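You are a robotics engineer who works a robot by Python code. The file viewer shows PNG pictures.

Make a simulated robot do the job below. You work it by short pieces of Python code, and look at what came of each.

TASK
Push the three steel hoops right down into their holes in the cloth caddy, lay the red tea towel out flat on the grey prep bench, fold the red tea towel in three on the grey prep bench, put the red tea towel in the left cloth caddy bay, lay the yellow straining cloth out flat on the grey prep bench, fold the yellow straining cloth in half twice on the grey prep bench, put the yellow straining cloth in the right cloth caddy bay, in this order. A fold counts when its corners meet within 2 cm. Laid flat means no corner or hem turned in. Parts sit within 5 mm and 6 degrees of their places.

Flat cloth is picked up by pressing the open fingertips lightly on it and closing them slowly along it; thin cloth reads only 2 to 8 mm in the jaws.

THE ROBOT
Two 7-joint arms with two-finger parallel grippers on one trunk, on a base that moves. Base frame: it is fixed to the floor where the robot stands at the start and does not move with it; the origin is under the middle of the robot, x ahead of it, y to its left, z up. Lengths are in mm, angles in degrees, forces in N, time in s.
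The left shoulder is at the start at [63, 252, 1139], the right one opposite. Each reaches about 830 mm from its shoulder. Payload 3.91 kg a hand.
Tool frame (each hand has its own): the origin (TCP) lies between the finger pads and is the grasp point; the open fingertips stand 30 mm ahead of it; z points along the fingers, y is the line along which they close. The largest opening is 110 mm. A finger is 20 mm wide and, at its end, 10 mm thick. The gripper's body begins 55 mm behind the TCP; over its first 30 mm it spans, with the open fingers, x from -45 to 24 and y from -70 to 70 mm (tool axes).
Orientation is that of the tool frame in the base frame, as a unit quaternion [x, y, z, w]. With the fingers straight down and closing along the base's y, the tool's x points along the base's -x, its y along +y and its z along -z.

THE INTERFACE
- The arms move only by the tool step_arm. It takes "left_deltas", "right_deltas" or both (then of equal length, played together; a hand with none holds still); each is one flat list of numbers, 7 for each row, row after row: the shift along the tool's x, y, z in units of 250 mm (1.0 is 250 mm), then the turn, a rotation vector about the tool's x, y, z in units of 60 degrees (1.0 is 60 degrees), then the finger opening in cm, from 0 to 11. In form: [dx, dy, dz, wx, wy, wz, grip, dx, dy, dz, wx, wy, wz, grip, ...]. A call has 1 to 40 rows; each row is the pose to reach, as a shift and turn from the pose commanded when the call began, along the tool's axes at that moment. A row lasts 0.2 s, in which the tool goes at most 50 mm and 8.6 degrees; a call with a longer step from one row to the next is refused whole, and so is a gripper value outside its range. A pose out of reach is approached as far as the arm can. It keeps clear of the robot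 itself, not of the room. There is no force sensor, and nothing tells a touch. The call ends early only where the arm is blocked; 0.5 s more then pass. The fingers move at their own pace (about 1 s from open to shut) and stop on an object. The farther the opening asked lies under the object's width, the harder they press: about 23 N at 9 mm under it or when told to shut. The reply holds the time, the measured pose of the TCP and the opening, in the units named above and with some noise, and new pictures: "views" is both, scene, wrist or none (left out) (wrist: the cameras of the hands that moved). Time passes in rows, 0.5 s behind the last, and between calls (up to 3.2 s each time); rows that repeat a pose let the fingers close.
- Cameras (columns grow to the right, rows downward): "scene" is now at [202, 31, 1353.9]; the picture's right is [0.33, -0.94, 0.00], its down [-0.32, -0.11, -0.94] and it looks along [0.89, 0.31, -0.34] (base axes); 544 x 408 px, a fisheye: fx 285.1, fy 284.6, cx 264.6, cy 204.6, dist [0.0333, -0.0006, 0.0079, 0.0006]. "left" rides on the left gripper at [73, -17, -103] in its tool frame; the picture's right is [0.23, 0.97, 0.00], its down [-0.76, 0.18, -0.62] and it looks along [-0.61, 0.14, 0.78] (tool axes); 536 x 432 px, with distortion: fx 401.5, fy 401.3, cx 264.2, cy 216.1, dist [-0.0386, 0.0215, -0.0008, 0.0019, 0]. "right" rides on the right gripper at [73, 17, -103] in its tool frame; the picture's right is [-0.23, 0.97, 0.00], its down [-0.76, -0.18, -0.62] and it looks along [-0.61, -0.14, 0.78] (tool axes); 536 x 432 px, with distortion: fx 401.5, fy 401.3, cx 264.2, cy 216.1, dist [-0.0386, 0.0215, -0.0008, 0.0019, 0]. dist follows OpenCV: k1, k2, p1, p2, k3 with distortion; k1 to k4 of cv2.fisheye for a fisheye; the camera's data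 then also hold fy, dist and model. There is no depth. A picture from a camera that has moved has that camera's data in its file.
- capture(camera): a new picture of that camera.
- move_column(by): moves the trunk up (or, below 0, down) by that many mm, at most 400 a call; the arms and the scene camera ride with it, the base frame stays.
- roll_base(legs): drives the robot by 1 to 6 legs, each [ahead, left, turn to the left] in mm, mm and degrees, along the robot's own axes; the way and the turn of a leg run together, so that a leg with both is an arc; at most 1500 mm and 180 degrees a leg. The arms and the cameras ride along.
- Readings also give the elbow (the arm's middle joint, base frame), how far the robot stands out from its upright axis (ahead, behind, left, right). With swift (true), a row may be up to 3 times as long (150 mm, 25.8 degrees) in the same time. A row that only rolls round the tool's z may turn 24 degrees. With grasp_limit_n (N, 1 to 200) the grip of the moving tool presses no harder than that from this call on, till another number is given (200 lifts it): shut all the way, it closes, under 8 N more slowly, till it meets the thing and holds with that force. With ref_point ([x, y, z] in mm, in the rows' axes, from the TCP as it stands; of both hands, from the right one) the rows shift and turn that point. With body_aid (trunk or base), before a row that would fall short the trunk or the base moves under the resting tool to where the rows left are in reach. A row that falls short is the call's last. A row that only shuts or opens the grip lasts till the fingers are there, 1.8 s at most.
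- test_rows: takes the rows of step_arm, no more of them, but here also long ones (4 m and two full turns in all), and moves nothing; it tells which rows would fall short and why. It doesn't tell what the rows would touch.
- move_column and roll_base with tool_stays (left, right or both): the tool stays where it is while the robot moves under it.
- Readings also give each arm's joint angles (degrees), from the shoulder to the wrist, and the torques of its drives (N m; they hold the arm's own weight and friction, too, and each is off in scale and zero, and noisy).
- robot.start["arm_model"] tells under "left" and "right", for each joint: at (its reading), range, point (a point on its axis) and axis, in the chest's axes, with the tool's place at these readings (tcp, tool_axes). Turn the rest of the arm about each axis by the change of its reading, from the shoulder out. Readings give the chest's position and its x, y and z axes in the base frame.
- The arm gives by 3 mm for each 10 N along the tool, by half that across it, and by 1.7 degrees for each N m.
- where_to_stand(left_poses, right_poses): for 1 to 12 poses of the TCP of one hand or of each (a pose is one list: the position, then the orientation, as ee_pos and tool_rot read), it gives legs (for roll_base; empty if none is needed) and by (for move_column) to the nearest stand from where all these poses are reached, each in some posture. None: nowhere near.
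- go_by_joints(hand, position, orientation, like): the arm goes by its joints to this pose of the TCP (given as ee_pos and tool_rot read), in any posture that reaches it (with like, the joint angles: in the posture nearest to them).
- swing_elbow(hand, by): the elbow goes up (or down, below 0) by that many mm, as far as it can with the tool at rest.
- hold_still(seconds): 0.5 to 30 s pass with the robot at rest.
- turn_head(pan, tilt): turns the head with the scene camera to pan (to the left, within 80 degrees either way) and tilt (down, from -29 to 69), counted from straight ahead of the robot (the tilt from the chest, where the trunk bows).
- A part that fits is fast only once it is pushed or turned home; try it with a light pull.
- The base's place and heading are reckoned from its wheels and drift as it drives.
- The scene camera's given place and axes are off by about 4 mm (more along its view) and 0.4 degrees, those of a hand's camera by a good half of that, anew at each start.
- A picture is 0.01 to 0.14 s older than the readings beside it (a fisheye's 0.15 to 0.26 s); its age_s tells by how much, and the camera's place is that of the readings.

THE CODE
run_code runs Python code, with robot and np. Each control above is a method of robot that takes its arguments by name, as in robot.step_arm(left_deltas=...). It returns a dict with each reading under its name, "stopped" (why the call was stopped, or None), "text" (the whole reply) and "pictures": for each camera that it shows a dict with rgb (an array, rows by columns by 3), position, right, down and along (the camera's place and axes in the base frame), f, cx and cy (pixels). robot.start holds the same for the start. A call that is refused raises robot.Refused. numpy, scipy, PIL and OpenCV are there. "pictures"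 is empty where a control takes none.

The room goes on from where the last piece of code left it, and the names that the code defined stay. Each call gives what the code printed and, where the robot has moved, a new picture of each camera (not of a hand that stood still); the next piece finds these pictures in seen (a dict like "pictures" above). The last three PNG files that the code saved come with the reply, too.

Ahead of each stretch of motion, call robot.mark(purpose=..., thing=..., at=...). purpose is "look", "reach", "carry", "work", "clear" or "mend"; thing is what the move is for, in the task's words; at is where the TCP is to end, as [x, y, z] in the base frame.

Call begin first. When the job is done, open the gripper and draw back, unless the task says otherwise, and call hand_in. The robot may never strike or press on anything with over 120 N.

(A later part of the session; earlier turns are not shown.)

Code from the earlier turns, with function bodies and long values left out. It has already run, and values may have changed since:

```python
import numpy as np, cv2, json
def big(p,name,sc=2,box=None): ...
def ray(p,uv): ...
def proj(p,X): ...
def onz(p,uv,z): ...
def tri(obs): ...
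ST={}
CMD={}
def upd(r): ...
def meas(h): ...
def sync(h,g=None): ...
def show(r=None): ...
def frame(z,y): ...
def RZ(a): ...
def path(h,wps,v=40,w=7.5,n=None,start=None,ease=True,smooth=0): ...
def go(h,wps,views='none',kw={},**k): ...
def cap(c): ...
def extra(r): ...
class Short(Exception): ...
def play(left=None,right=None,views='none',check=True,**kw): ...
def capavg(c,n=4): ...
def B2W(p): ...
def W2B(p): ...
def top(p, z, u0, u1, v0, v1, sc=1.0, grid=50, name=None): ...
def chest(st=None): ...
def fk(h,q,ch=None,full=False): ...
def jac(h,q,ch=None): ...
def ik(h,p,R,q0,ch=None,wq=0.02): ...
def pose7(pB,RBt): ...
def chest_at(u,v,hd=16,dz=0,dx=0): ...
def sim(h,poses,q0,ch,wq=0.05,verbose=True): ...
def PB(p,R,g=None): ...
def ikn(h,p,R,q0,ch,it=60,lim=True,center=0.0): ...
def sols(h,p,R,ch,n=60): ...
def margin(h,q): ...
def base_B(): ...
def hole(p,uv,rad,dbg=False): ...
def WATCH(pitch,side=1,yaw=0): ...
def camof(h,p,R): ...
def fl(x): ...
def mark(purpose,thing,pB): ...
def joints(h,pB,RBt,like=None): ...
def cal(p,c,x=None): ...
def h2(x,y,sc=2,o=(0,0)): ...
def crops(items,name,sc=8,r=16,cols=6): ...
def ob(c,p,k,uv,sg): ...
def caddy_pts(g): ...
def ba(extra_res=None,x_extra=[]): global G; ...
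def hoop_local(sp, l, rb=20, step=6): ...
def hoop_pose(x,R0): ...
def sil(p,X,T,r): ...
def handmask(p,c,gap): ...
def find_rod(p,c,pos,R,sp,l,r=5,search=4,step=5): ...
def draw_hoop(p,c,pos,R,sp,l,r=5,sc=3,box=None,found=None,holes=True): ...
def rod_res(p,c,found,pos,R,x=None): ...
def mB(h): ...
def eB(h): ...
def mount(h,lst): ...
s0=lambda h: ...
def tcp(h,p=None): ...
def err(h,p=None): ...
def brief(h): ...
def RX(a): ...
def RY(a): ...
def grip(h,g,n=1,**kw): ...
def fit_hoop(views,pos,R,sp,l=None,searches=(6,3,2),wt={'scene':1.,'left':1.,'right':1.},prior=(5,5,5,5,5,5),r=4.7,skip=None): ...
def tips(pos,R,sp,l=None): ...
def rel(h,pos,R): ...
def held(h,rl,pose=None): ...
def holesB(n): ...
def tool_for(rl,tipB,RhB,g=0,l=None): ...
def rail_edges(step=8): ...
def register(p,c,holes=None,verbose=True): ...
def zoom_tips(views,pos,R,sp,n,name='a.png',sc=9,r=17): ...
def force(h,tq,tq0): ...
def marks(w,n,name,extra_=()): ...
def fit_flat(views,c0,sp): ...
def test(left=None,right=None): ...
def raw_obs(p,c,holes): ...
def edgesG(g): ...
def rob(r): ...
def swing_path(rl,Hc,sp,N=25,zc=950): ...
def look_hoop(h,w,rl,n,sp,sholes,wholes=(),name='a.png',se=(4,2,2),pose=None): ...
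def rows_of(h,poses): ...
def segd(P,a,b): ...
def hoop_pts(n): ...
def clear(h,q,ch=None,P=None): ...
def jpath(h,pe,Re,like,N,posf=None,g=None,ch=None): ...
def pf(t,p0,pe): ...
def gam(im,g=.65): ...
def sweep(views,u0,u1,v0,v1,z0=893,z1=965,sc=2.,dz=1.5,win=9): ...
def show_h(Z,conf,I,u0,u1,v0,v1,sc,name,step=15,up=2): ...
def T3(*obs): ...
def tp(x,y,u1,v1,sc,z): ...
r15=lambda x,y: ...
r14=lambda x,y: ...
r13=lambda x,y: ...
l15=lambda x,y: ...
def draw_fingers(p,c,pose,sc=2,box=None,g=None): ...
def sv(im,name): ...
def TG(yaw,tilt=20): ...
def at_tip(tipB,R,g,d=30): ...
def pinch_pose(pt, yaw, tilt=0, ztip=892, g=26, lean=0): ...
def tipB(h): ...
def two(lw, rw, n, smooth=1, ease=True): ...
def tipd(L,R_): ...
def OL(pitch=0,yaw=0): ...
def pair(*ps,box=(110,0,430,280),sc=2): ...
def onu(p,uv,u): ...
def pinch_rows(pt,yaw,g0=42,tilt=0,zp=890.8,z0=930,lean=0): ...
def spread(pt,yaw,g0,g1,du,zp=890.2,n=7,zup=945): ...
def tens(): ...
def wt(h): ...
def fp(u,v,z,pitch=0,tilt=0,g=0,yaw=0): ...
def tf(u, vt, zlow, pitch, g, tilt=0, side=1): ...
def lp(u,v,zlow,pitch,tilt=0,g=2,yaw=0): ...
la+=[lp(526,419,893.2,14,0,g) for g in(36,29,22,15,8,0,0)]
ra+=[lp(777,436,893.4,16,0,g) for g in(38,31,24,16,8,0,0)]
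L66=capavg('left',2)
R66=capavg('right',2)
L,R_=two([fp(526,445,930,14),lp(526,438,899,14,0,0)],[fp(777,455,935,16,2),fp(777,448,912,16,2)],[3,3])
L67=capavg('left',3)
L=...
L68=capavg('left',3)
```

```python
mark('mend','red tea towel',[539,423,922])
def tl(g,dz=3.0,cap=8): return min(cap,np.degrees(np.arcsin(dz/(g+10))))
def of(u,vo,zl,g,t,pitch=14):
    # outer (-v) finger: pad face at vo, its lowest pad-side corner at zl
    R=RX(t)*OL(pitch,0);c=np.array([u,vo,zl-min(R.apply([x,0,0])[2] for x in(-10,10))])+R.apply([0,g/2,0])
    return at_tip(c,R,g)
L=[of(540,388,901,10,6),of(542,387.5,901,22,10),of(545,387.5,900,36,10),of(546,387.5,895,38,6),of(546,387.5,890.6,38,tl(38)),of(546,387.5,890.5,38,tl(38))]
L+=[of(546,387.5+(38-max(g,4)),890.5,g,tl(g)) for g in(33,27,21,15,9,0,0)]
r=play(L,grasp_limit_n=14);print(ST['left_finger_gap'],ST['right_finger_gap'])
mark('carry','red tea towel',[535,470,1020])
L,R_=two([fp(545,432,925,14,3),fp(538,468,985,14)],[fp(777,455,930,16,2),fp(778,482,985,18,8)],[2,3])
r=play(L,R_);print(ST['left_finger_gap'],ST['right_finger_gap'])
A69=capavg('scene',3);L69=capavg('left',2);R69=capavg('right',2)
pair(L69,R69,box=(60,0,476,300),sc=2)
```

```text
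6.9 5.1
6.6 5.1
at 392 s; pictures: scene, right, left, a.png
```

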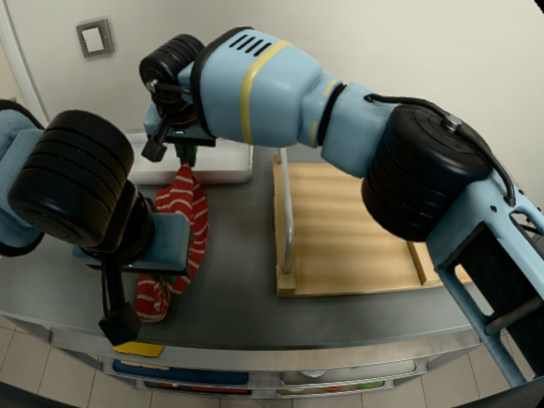

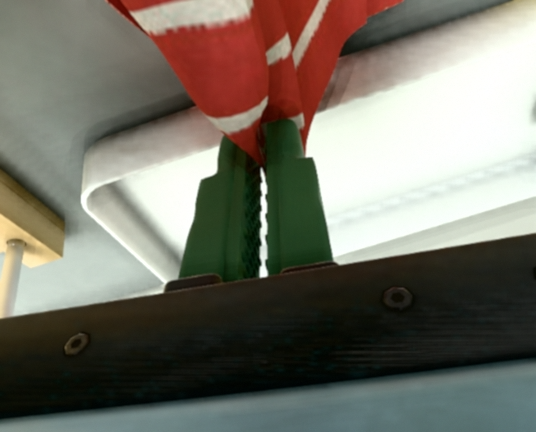

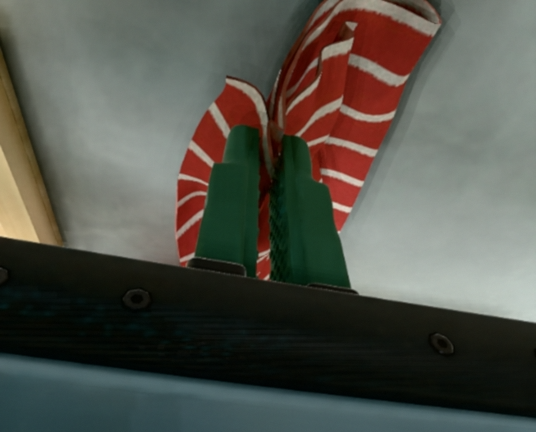

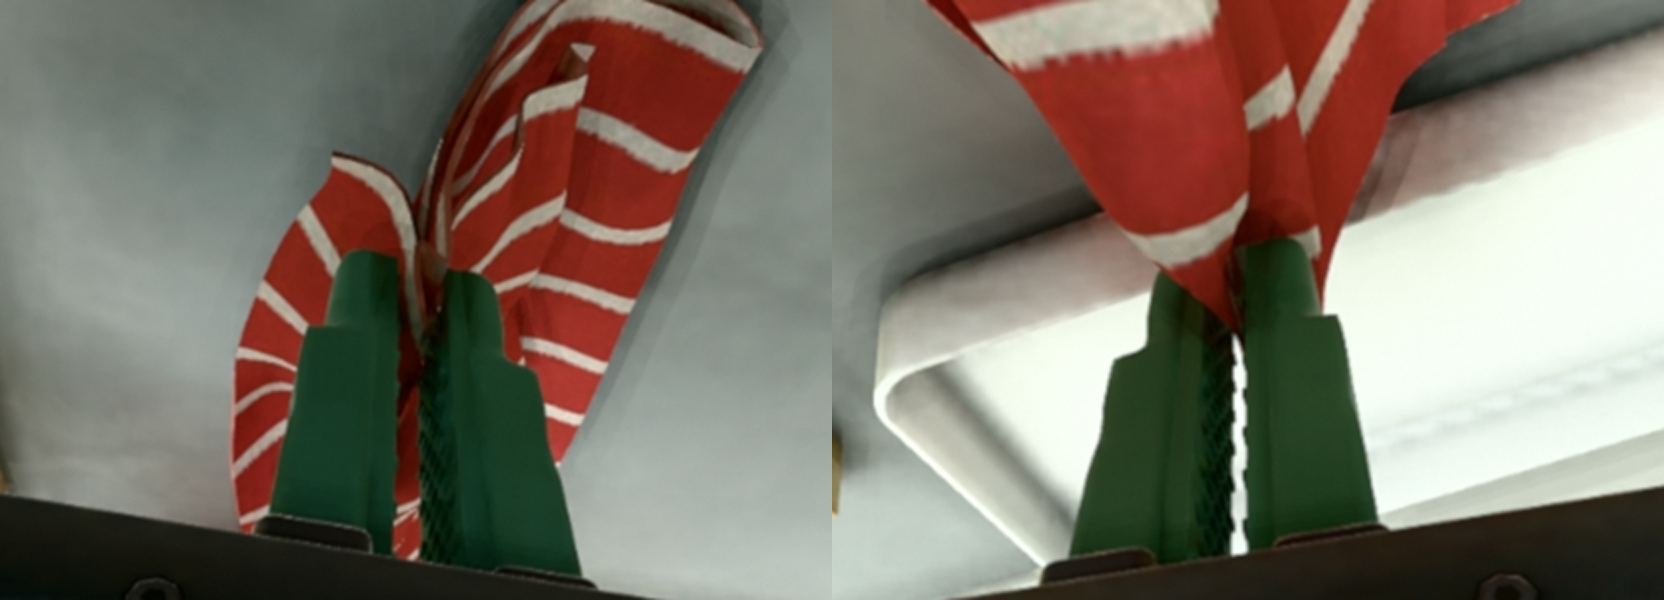

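```python
mark('carry','red tea towel',[565,330,1212])
L,R_=two([fp(540,480,1060,12),fp(552,462,1130,8),fp(570,425,1182,6)],[fp(785,488,1060,22,12),fp(798,468,1130,26,12),fp(818,430,1182,30,10)],[3,3,3],smooth=2)
print(test(L,R_),tipd(L,R_))
r=play(L,R_);print(ST['left_finger_gap'],ST['right_finger_gap'])
A70=capavg('scene',3)
big(A70,'a.png',2)
```

```text
right hand would fall short: row 1, 2, 3, 6, 7, 8, 9, 10, 11 (row 1: the arm would meet the robot's body; short by 9.0 mm and 0.0 degrees; the last pose is in reach with the trunk moved by 50.0 mm; with body_aid the robot looks for a place from which the rows are in reach) [241. 242. 243. 245. 245. 246. 246. 247. 247. 248. 248.]
Traceback (most recent call last):
  File "code150", line 4, in <module>
    r=play(L,R_);print(ST['left_finger_gap'],ST['right_finger_gap'])
  File "code5", line 12, in play
    if 'fall short' in t: raise Short(t)
                          ^^^^^^^^^^^^^^
Short: right hand would fall short: row 1, 2, 3, 6, 7, 8, 9, 10, 11 (row 1: the arm would meet the robot's body; short by 9.0 mm and 0.0 degrees; the last pose is in reach with the trunk moved by 50.0 mm; with body_aid the robot looks for a place from which the rows are in reach)
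at 392 s; pictures: scene
```

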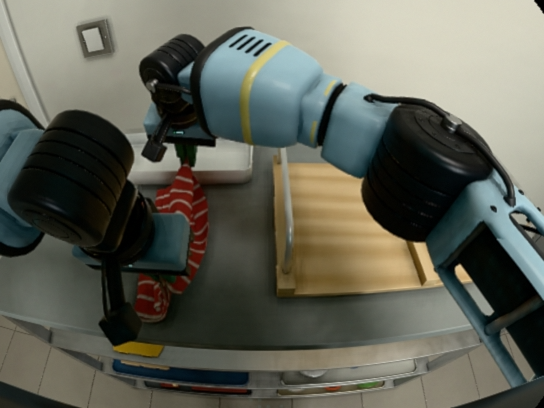

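```python
def segs(h,q,ch=None):
    t,Rt,pts,ax=fk(h,q,ch,True);cam=t+Rt@np.array([73,0,-103])
    return [(pts[1],pts[3],60),(pts[3],pts[5],68),(pts[5],t-55*Rt[:,2],60),(t-70*Rt[:,2]+55*Rt[:,1],t-70*Rt[:,2]-55*Rt[:,1],35),(cam,cam,28)]
def sd(a,b,c,d):
    s=np.linspace(0,1,15)[:,None];P=a+(b-a)*s;Q=c+(d-c)*s
    return np.linalg.norm(P[:,None]-Q[None],axis=2).min()
def armgap(L,R_):
    ql,qr=np.array(ST['left_joint angles']),np.array(ST['right_joint angles']);out=[];ch=chest()
    n=max(len(L),len(R_));L=list(L)+[L[-1]]*(n-len(L));R_=list(R_)+[R_[-1]]*(n-len(R_))
    for a,b in zip(L,R_):
        ql,e1=ik('left',a[0],a[1],ql,ch);qr,e2=ik('right',b[0],b[1],qr,ch)
        out.append((int(min(sd(*x[:2],*y[:2])-x[2]-y[2] for x in segs('left',ql,ch) for y in segs('right',qr,ch))),int(max(e1,e2))))
    return out
print(armgap([tuple(CMD['left'])],[tuple(CMD['right'])]))
L,R_=two([fp(540,478,1060,14,-8),fp(552,462,1130,12,-12),fp(570,425,1182,10,-12)],[fp(785,484,1060,20,20),fp(798,466,1130,24,22),fp(818,428,1182,26,20)],[3,3,3],smooth=2)
print(armgap(L,R_));print(test(L,R_))
```

```text
[(58, 0)]
[(63, 0), (64, 0), (65, 0), (67, 0), (66, 0), (64, 0), (62, 0), (61, 0), (58, 0), (51, 0), (48, 0)]
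every row is in reach
at 392 s; pictures: scene
```

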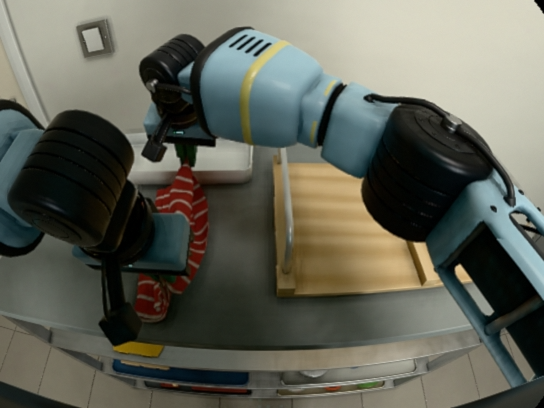

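```python
r=play(L,R_);print(ST['left_finger_gap'],ST['right_finger_gap'])
A70=capavg('scene',3)
big(gam(A70['rgb'],.8),'a.png',3,(90,60,400,340))
print(W2B(onu(cal(A70,'scene'),proj(cal(A70,'scene'),B2W([570,425,1050])),570)) if False else '')
im=cv2.resize(A70['rgb'],None,fx=2,fy=2,interpolation=cv2.INTER_CUBIC)
for z in(1020,1050,1100,1150):
    pp=proj(cal(A70,'scene'),B2W(np.array([[u,427,z] for u in np.linspace(550,850,12)])))*2
    cv2.polylines(im,[pp.astype(np.int32)],False,(0,255,255),1);cv2.putText(im,str(z),tuple(pp[0].astype(int)),0,.45,(0,255,255),1)
sv(im,'a.png')
```

```text
6.1 5.0
at 396 s; pictures: scene, right, left, a.png
```

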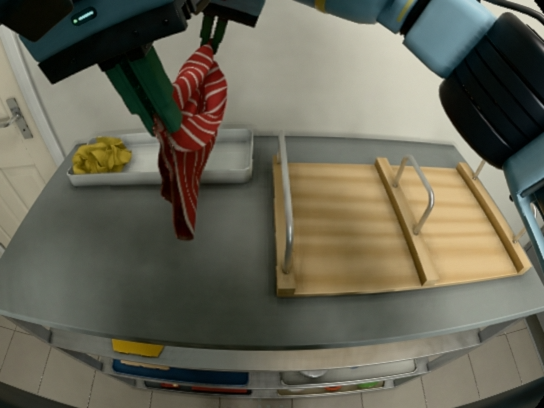

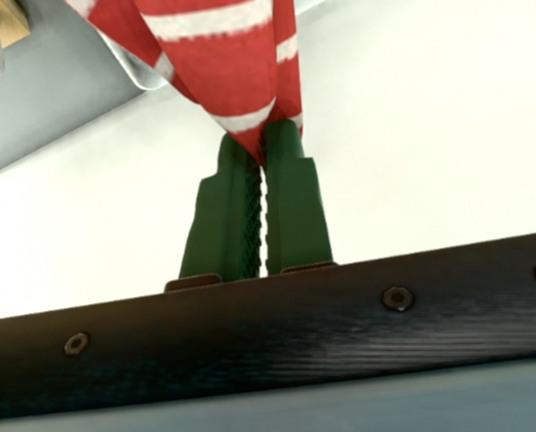

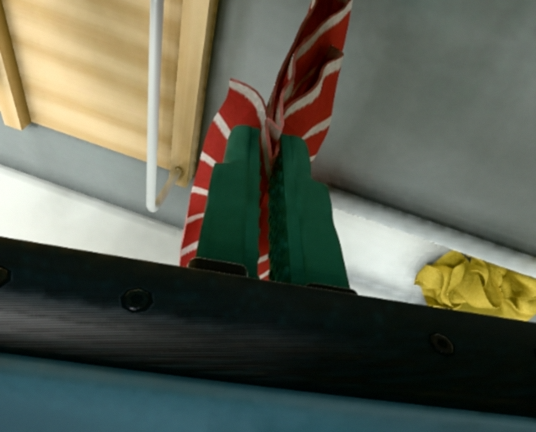

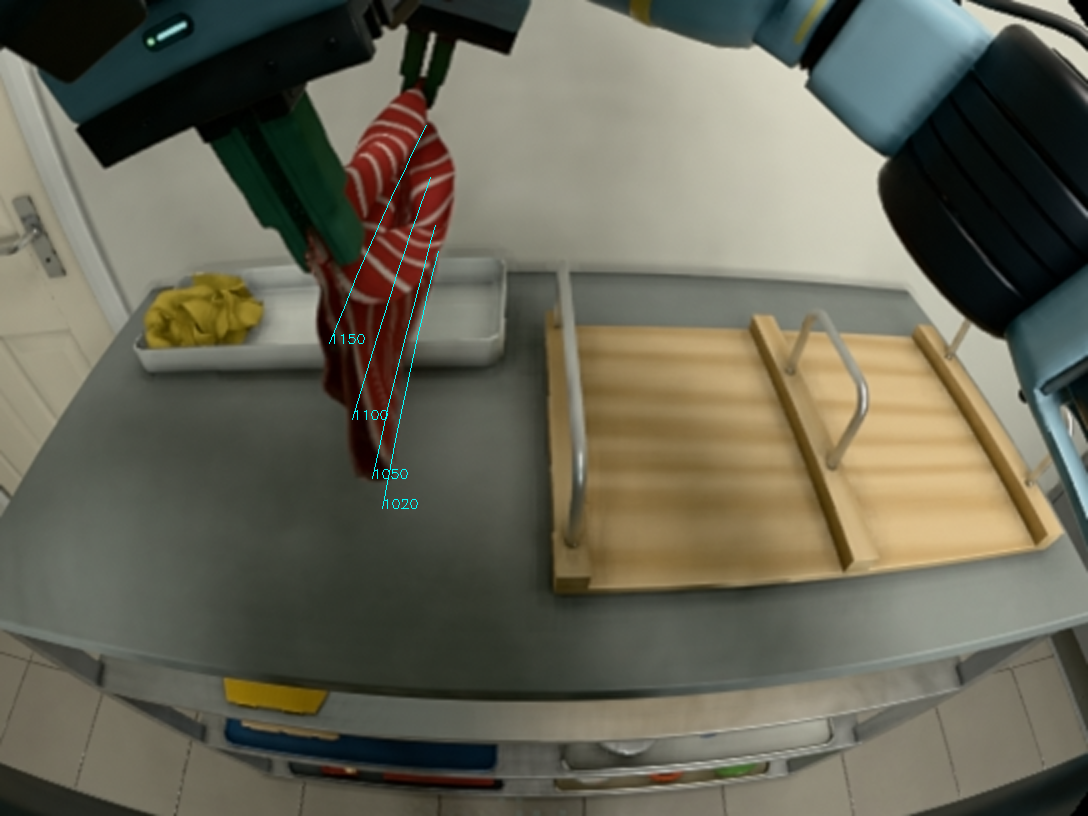

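```python
mark('carry','red tea towel',[580,250,1075])
r=upd(robot.roll_base(legs=[[0,-100,0]]));print(extra(r),base_B())
sync('left');sync('right');print(tipB('left'),tipB('right'))
L,R_=two([fp(580,280,1186,12,-6),fp(586,250,1165,14,-3),fp(586,250,1060,14,0)],[fp(828,283,1186,24,12),fp(834,253,1165,20,8),fp(834,253,1060,12,4)],[2,2,4],smooth=1)
print(test(L,R_),armgap(L,R_))
r=play(L,R_);print(ST['left_finger_gap'],ST['right_finger_gap'])
A71=capavg('scene',3);L71=capavg('left',2)
top(cal(A71,'scene'),901,520,920,20,340,2.2,grid=25,name='a.png')
```

```text
[] (array([160.31, 229.29]), 15.5)
[ 571.87  323.35 1182.41] [ 817.24  326.49 1182.86]
every row is in reach [(42, 0), (33, 0), (18, 0), (9, 0), (3, 0), (4, 0), (7, 0), (8, 0), (4, 0), (10, 0)]
6.3 5.0
at 403 s; pictures: scene, right, left, a.png
```

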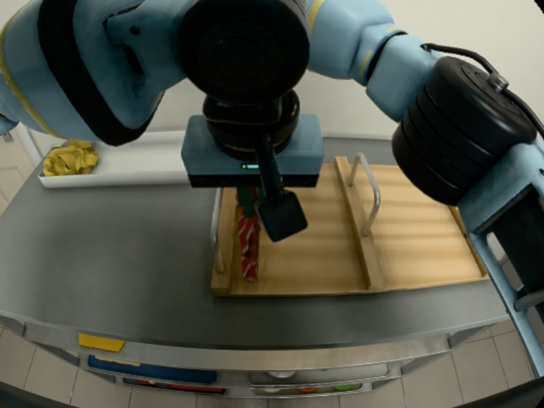

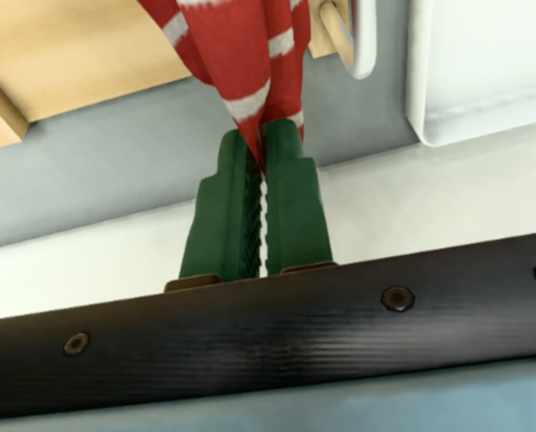

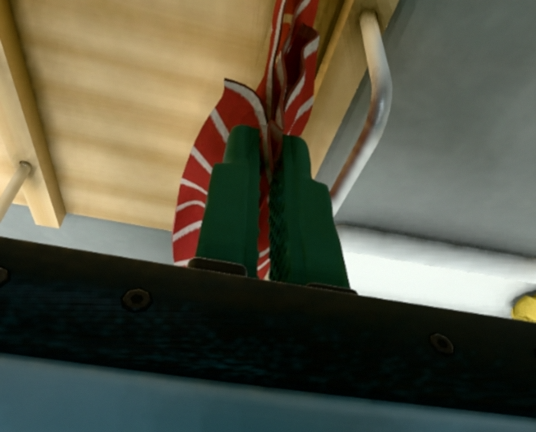

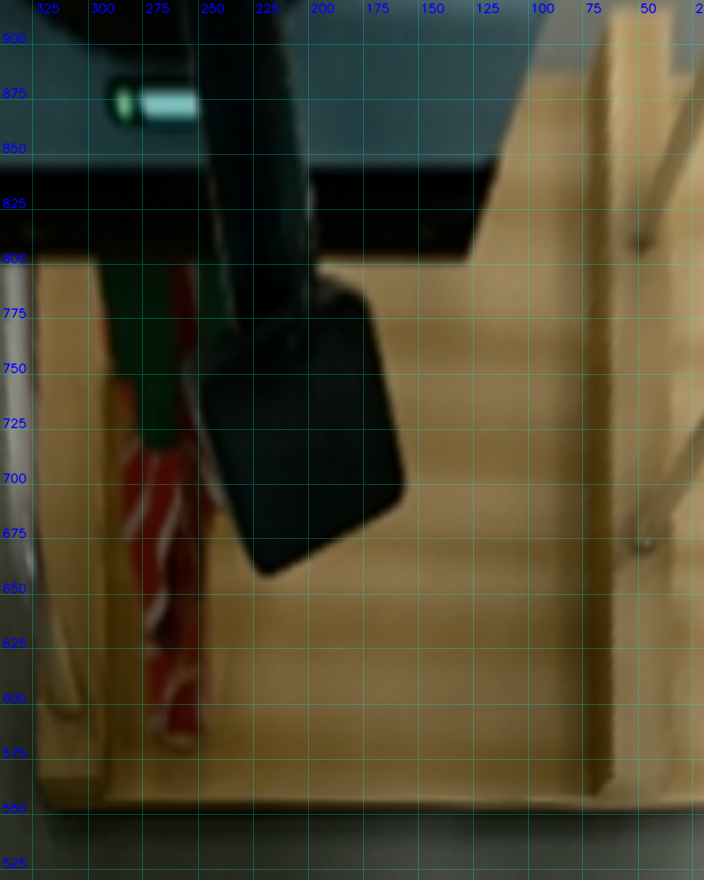

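```python
mark('carry','red tea towel',[580,141,932])
P=[(252,1041),(228,1030),(192,1000),(160,955),(143,915),(141,904)]
Lw=[fp(586,v,z,14+2*i/5,-4 if i<4 else 0) for i,(v,z) in enumerate(P)];Rw=[fp(835,v+3,z,10-8*i/5,4 if i<4 else 0) for i,(v,z) in enumerate(P)]
L,R_=two(Lw,Rw,[1,2,2,2,2,1],smooth=1)
g=armgap(L,R_);print(test(L,R_),g)
ql=np.array(ST['left_joint angles']);qr=np.array(ST['right_joint angles'])
for h,q,X in(('left',ql,L),('right',qr,R_)):
    q,e=ik(h,X[-1][0],X[-1][1],q);t,Rt,pts,ax=fk(h,q,None,True);print(h,q.round(0),clear(h,q),W2B(pts[3]).round(0),W2B(pts[5]).round(0))
```

```text
every row is in reach [(9, 0), (8, 0), (12, 0), (18, 0), (25, 0), (31, 0), (36, 0), (40, 0), (25, 0), (10, 0), (3, 0), (2, 0)]
left [120.  -2. -98.  99.  77. -85. 103.] (np.float64(144.0), np.float64(134.0), np.float64(126.0)) [ 554.  445. 1161.] [ 525.  141. 1116.]
right [ 113.    2.  -85.   36.  -97.   89. -147.] (np.float64(117.0), np.float64(113.0), np.float64(95.0)) [ 554.    0. 1126.] [ 827.  144. 1124.]
at 403 s; pictures: scene
```

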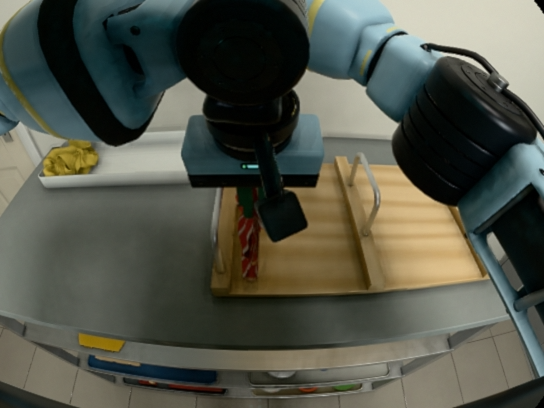

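```python
Lw=[fp(586,v,z,14,-6 if i<4 else -2) for i,(v,z) in enumerate(P)];Rw=[fp(835,v+3,z,12-4*i/5,5 if i<4 else 2,0,8*i/5) for i,(v,z) in enumerate(P)]
L,R_=two(Lw,Rw,[1,2,2,2,2,1],smooth=1)
g=armgap(L,R_);print(g)
assert min(x[0] for x in g)>=5
r=play(L,R_);print(ST['left_finger_gap'],ST['right_finger_gap']);show()
A72=capavg('scene',3);L72=capavg('left',3);R72=capavg('right',3)
pair(L72,R72,box=(0,0,536,300),sc=1.6)
a=top(cal(L72,'left'),903,540,700,80,300,4,grid=10);b=top(cal(R72,'right'),903,760,920,80,300,4,grid=10)
sv(np.hstack([gam(a,.8),gam(b,.8)]),'b.png')
```

```text
[(15, 0), (25, 0), (29, 0), (33, 0), (38, 0), (42, 0), (47, 0), (50, 0), (45, 0), (34, 0), (32, 0), (32, 0)]
6.3 5.0
left [516.7 296.  936.6] z [0.252, 0.032, -0.967] y [-0.276, 0.96, -0.04] gap 6.3 err [-0.48 -0.04  3.51] rerr 0.6
   q [121.2, -0.6, -97.8, 100.0, 78.5, -82.1, 102.8] tq [19.07, -1.27, 5.55, 1.26, 1.27, 0.57, 0.09] elb [408.3, 588.3, 1162.6]
right [757.6 367.3 939.1] z [0.127, 0.074, -0.989] y [-0.407, 0.913, 0.016] gap 5.0 err [-1.63  0.87  5.41] rerr 0.2
   q [113.0, 9.8, -85.3, 51.8, -99.1, 83.7, -146.3] tq [18.93, 1.53, 3.5, -0.2, -0.61, -0.54, 0.04] elb [542.2, 109.0, 1123.1]
t 405.8 stopped None base [91.0, 264.4, 15.5] chest [130.5, 282.8, 1149.8] trunk [-405.0, 110.0] out [708.0, 290.0, 308.0, 350.0]
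at 406 s; pictures: scene, right, left, a.png, b.png
```

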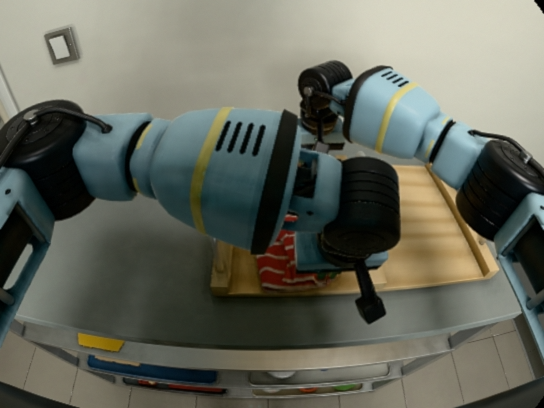

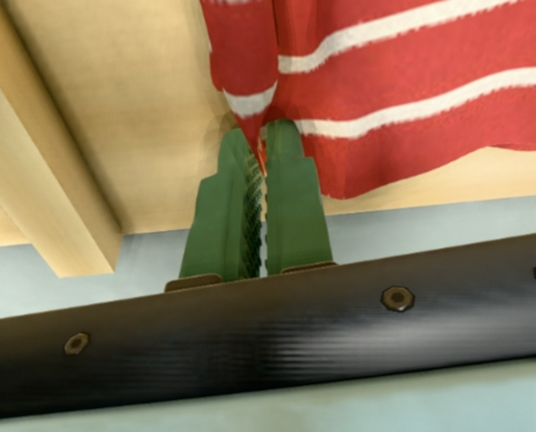

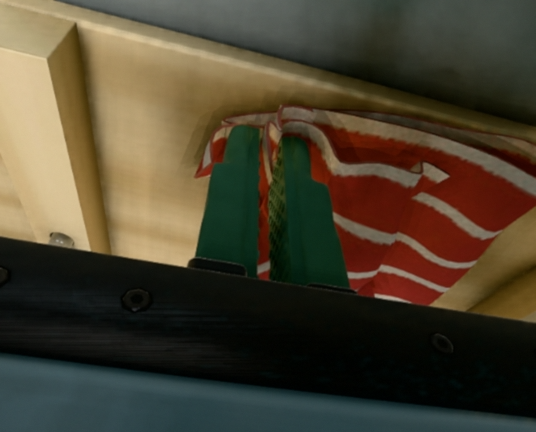

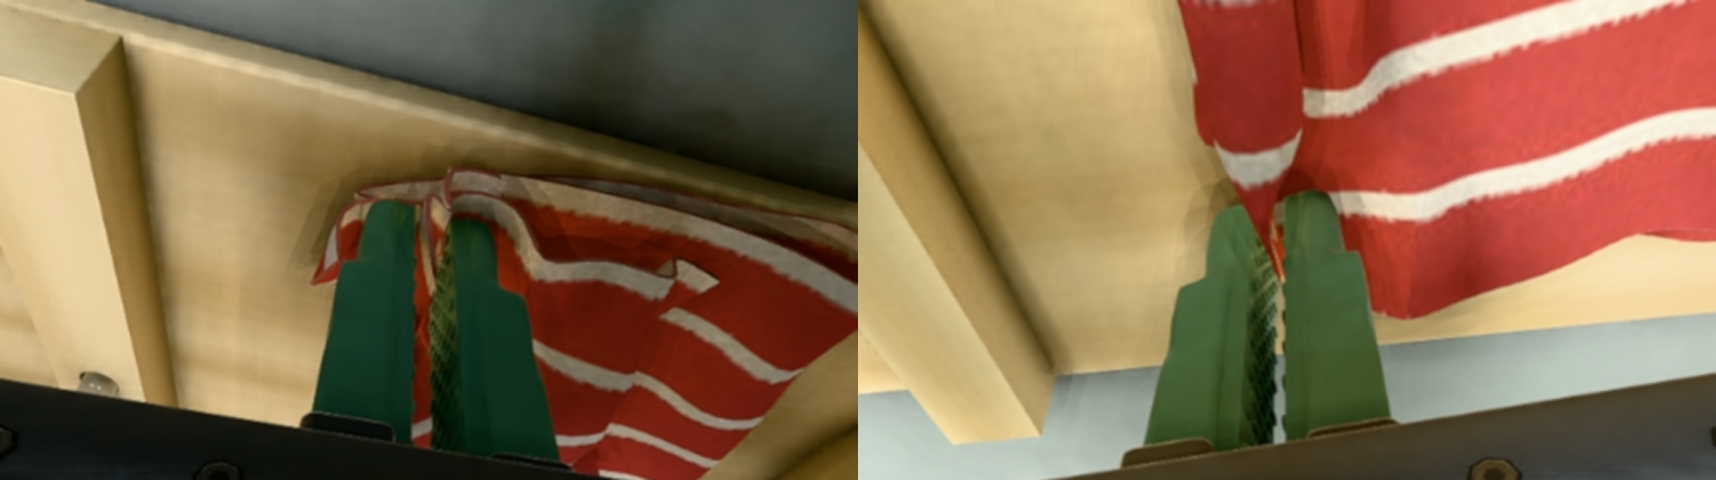

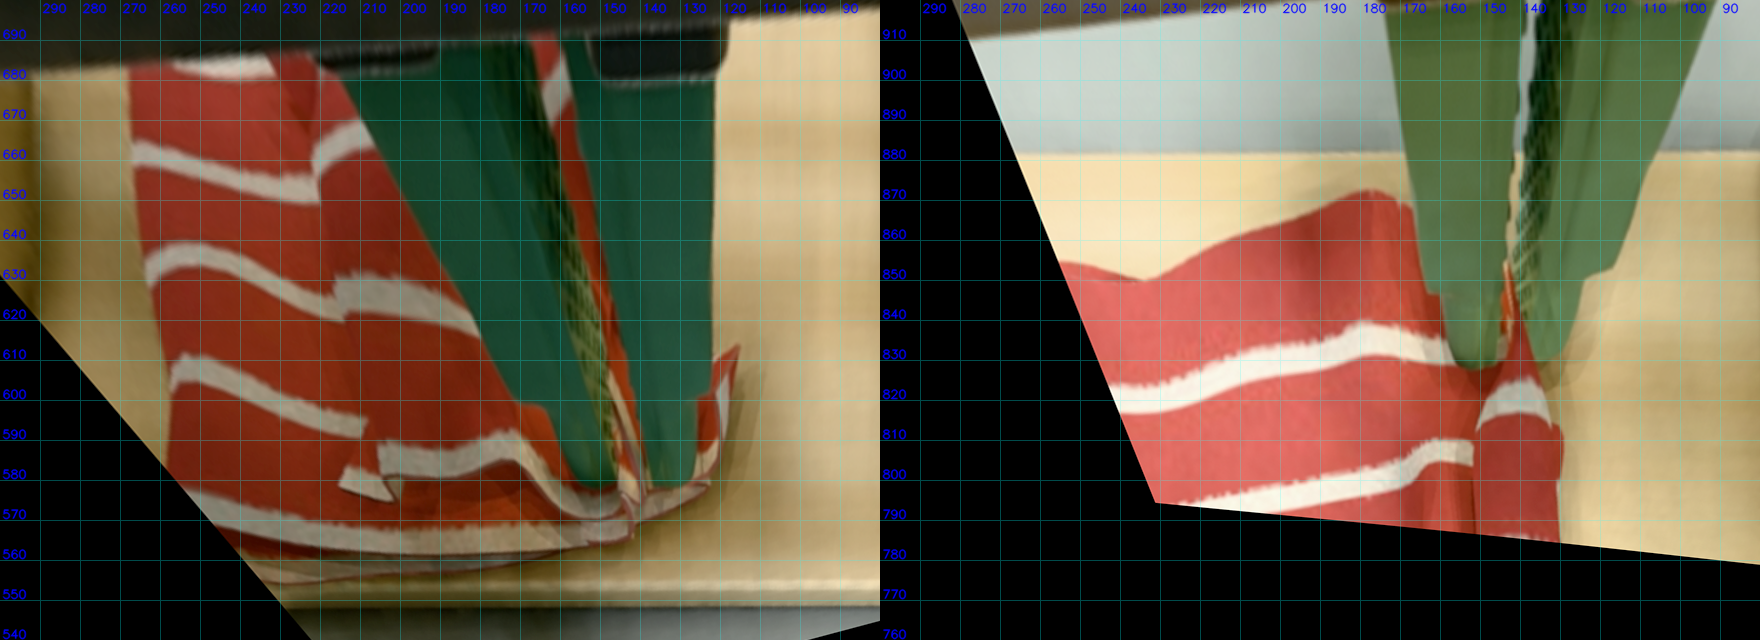

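```python
mark('clear','red tea towel',[585,118,990])
L=[fp(588,141,912,14,0),fp(594,142,912,14,1),lp(594,142,903,14,2,0)];R_=[fp(837,144,914,8,2,0,8),fp(841,144,914,8,2,0,8),lp(841,144,905,8,2,0,8)]
gs=(12,20,28,36,44,48)
L+=[of(594,145-g,902.4,g,2.5) for g in gs]+[of(594,97,910,48,2),of(594,99,935,48,0),fp(596,130,975,14,-6,48)]
R_+=[lp(841,146.5-g/2,903,8,2,g,8) for g in gs]+[lp(841,123,912,8,1,48,8),lp(841,126,940,8,0,48,8),fp(838,140,990,10,0,48,6)]
print(armgap(L,R_))
r=play(L,R_)
A73=capavg('scene',3);L73=capavg('left',3);R73=capavg('right',3)
pair(L73,R73,box=(0,0,536,300),sc=1.6)
a=top(cal(L73,'left'),905,540,700,70,300,3.8,grid=10);b=top(cal(R73,'right'),905,750,910,70,300,3.8,grid=10)
sv(np.hstack([gam(a,.8),gam(b,.8)]),'b.png')
```

```text
[(23, 0), (15, 0), (12, 0), (10, 0), (10, 0), (9, 0), (9, 0), (9, 0), (8, 0), (7, 0), (10, 0), (25, 0)]
at 409 s; pictures: scene, right, left, a.png, b.png
```

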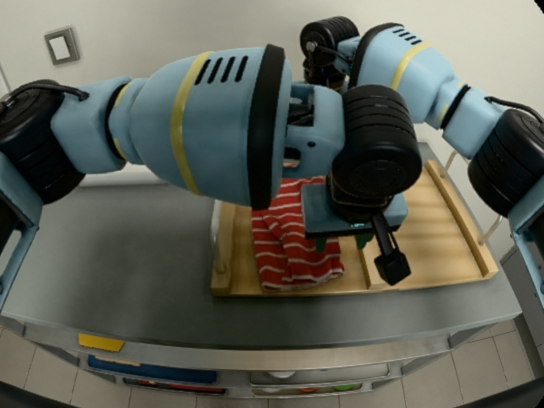

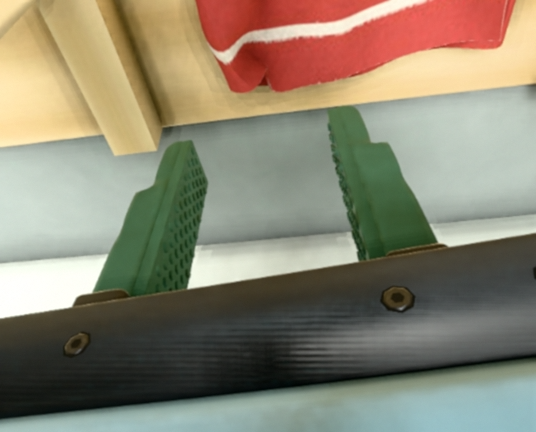

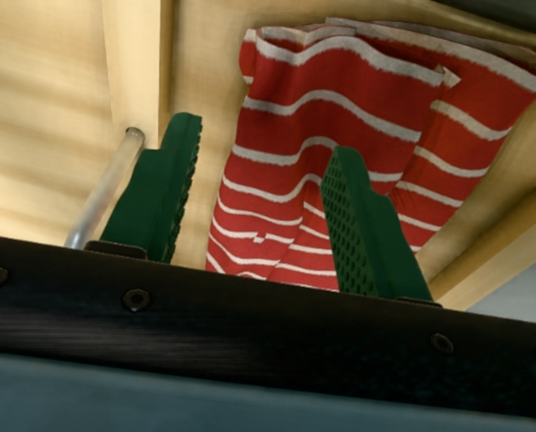

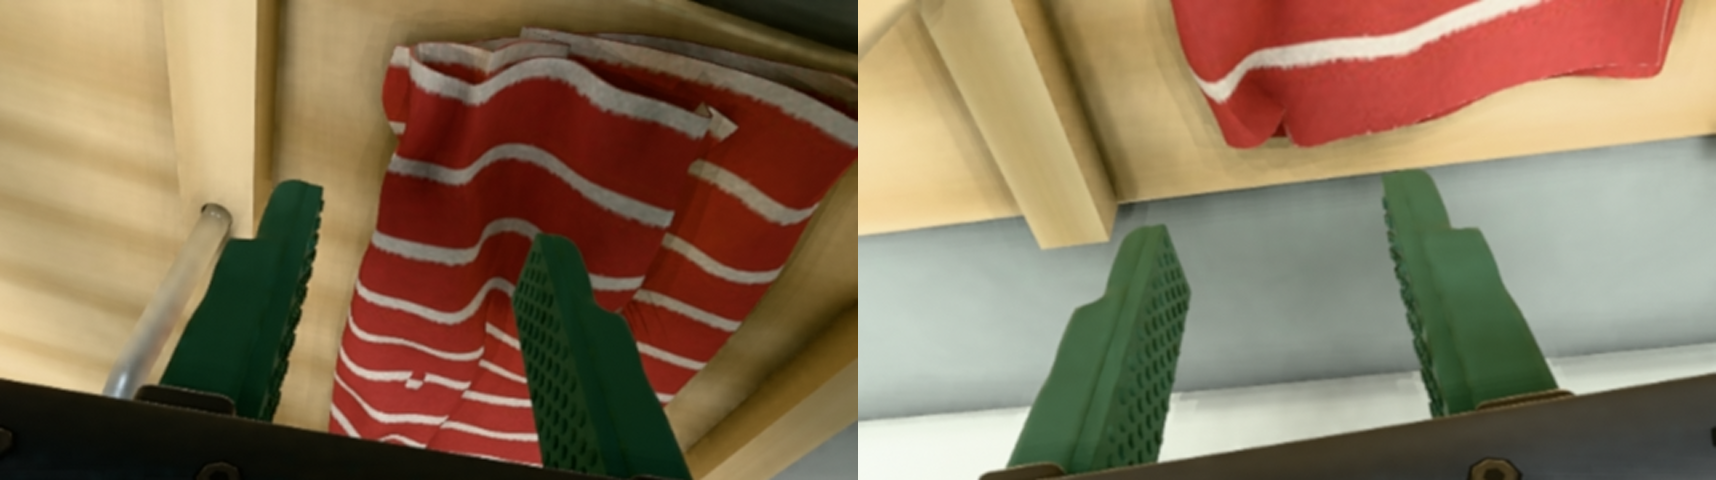

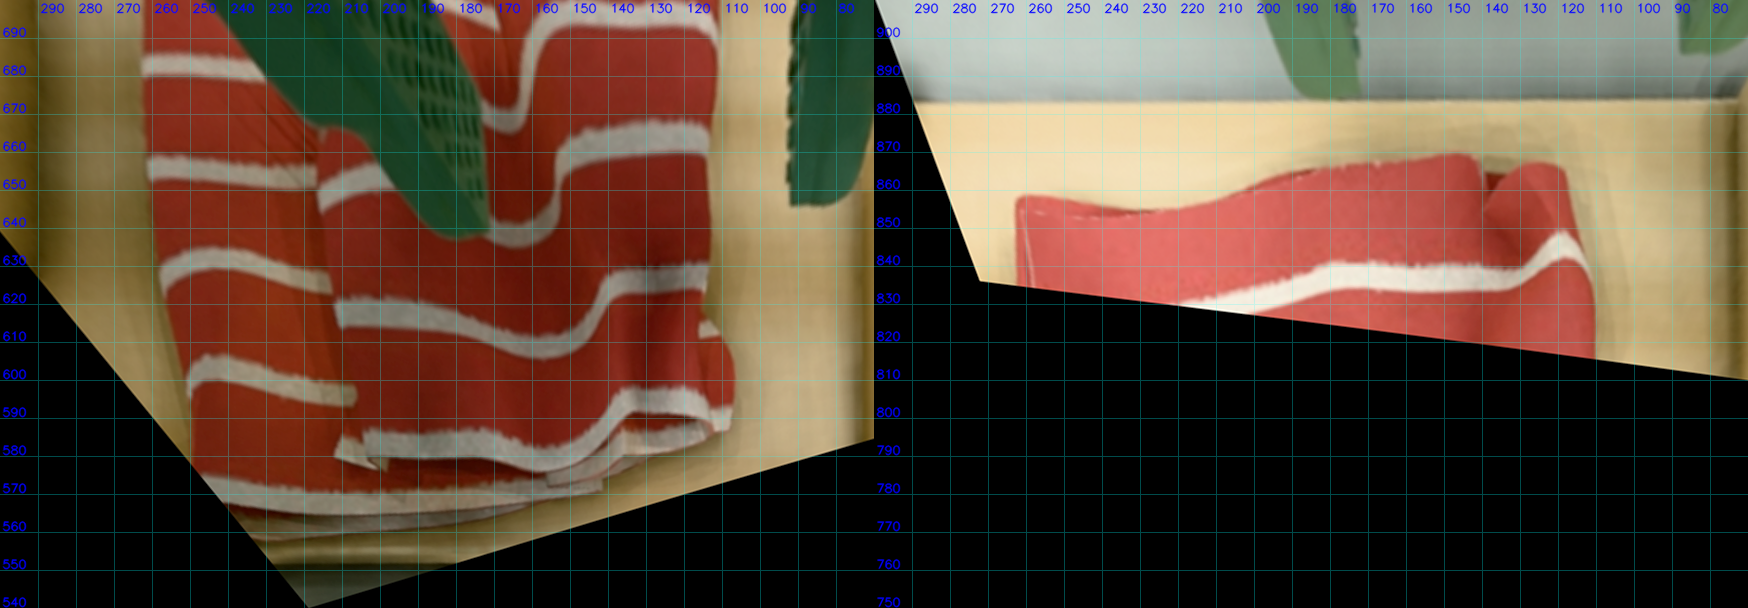

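```python
mark('reach','red tea towel',[625,212,940])
L,R_=two([fp(605,170,985,18,0,40),fp(612,208,968,22,4,34)],[fp(815,125,1050,14,4,48),fp(760,60,1100,14,4,48)],[3,3])
print(armgap(L,R_),test(L,R_))
r=play(L,R_)
A74=capavg('scene',3);L74=capavg('left',4);R74=capavg('right',3)
big(gam(L74['rgb'],.75),'a.png',2.4,(0,0,536,300))
a=top(cal(L74,'left'),905,540,720,90,300,4,grid=10);b=top(cal(R74,'right'),905,720,900,90,300,4,grid=10)
sv(np.hstack([gam(a,.75),gam(b,.9)]),'b.png');print(W2B(L74['position']))
```

```text
[(33, 0), (42, 0), (53, 0), (67, 0), (81, 0), (86, 0), (92, 0), (98, 0)] every row is in reach
[ 493.44  184.02 1063.2 ]
at 412 s; pictures: scene, right, left, a.png, b.png
```

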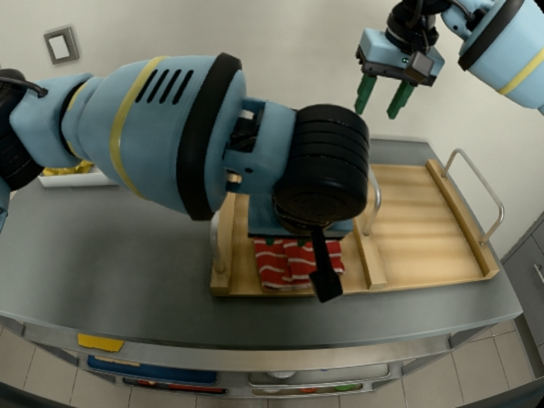

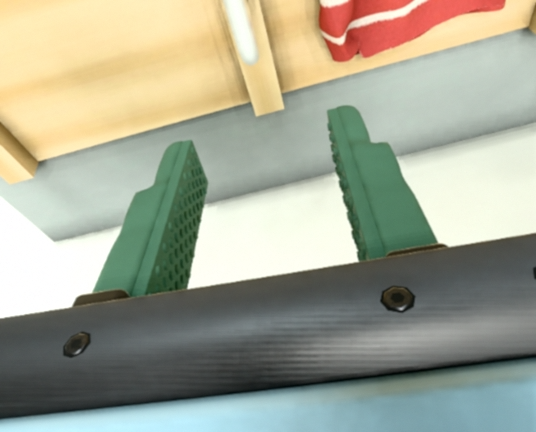

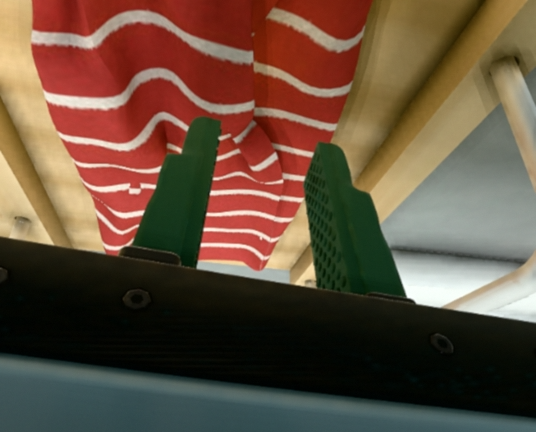

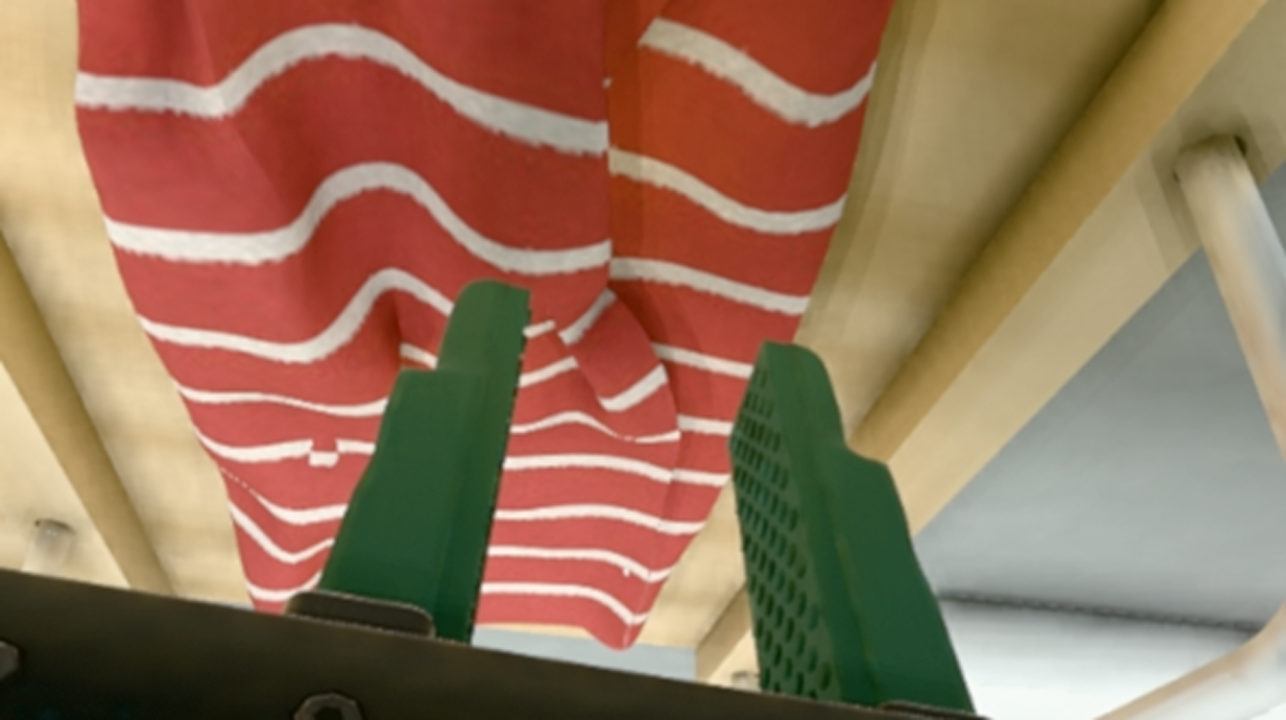

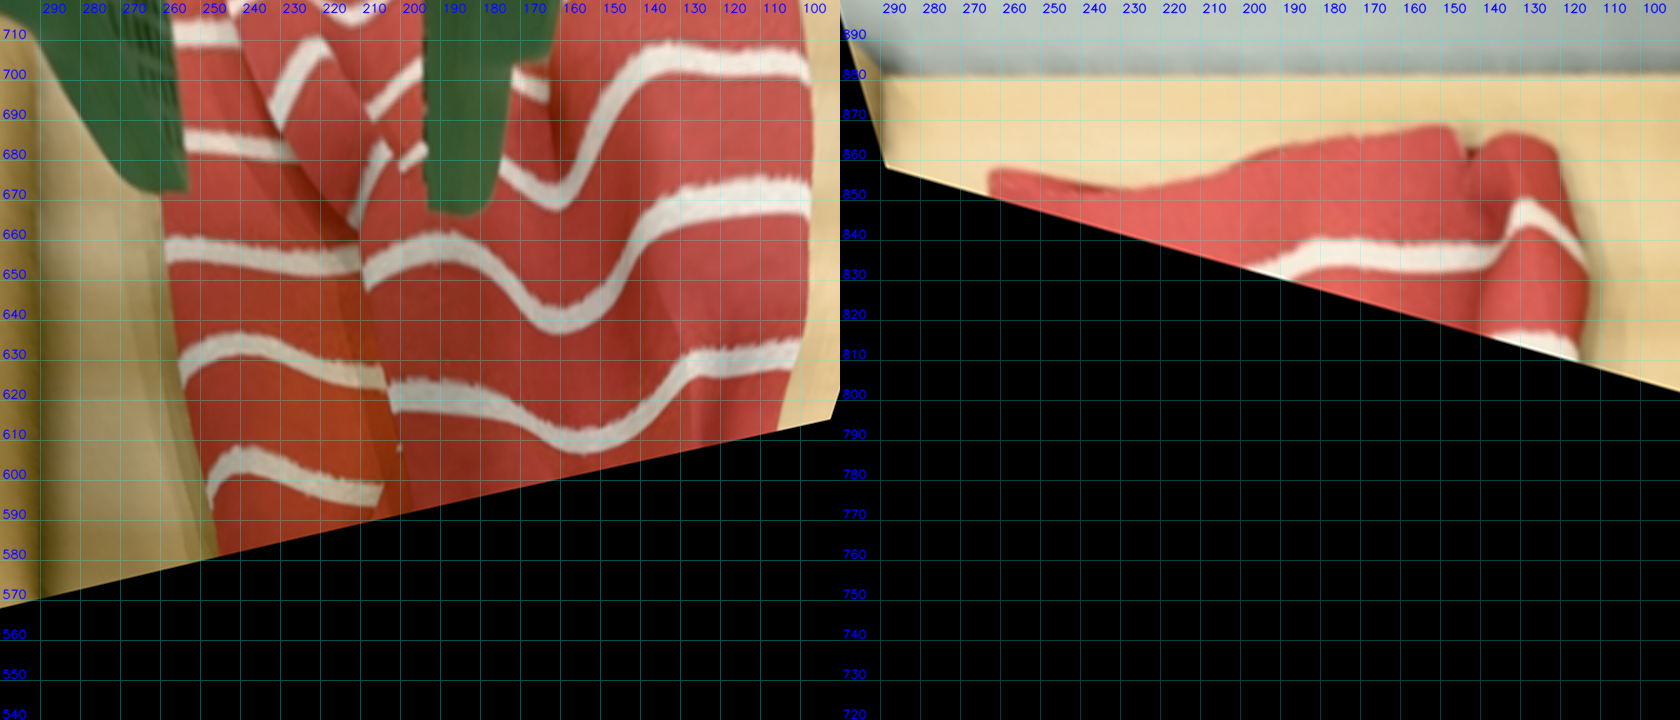

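```python
mark('work','red tea towel',[577,222,938])
PT=26
L=[of(600,184,945,34,5,24),of(594,184,922,33,6,PT),of(594,184,910,33,6,PT),of(594,184,905,33,6,PT)]
L+=[of(594,184,904.8,g,t,PT) for g,t in((25,6),(16,5),(8,4),(1.5,3),(1.5,3))]
L+=[of(593,188,912,1.5,4,PT),of(590,202,916,1.5,5,PT),of(587,216,915,1.5,6,PT),of(586,224,910,1.5,6,PT)]
ql=np.array(ST['left_joint angles']);q,e=ik('left',L[-1][0],L[-1][1],ql);print(clear('left',q))
r=play(L);print(ST['left_finger_gap'])
A75=capavg('scene',3);L75=capavg('left',4)
big(gam(L75['rgb'],.7),'a.png',2.4,(0,0,536,300))
a=top(cal(L75,'left'),905,540,680,90,300,4,grid=10);b=top(cal(A75,'scene'),905,540,680,90,300,4,grid=10)
sv(np.hstack([gam(a,.7),gam(b,.7)]),'b.png');print(W2B(L75['position']))
```

```text
(np.float64(180.0), np.float64(143.0), np.float64(97.0))
2.4
[457.89 197.54 999.1 ]
at 415 s; pictures: scene, left, a.png, b.png
```

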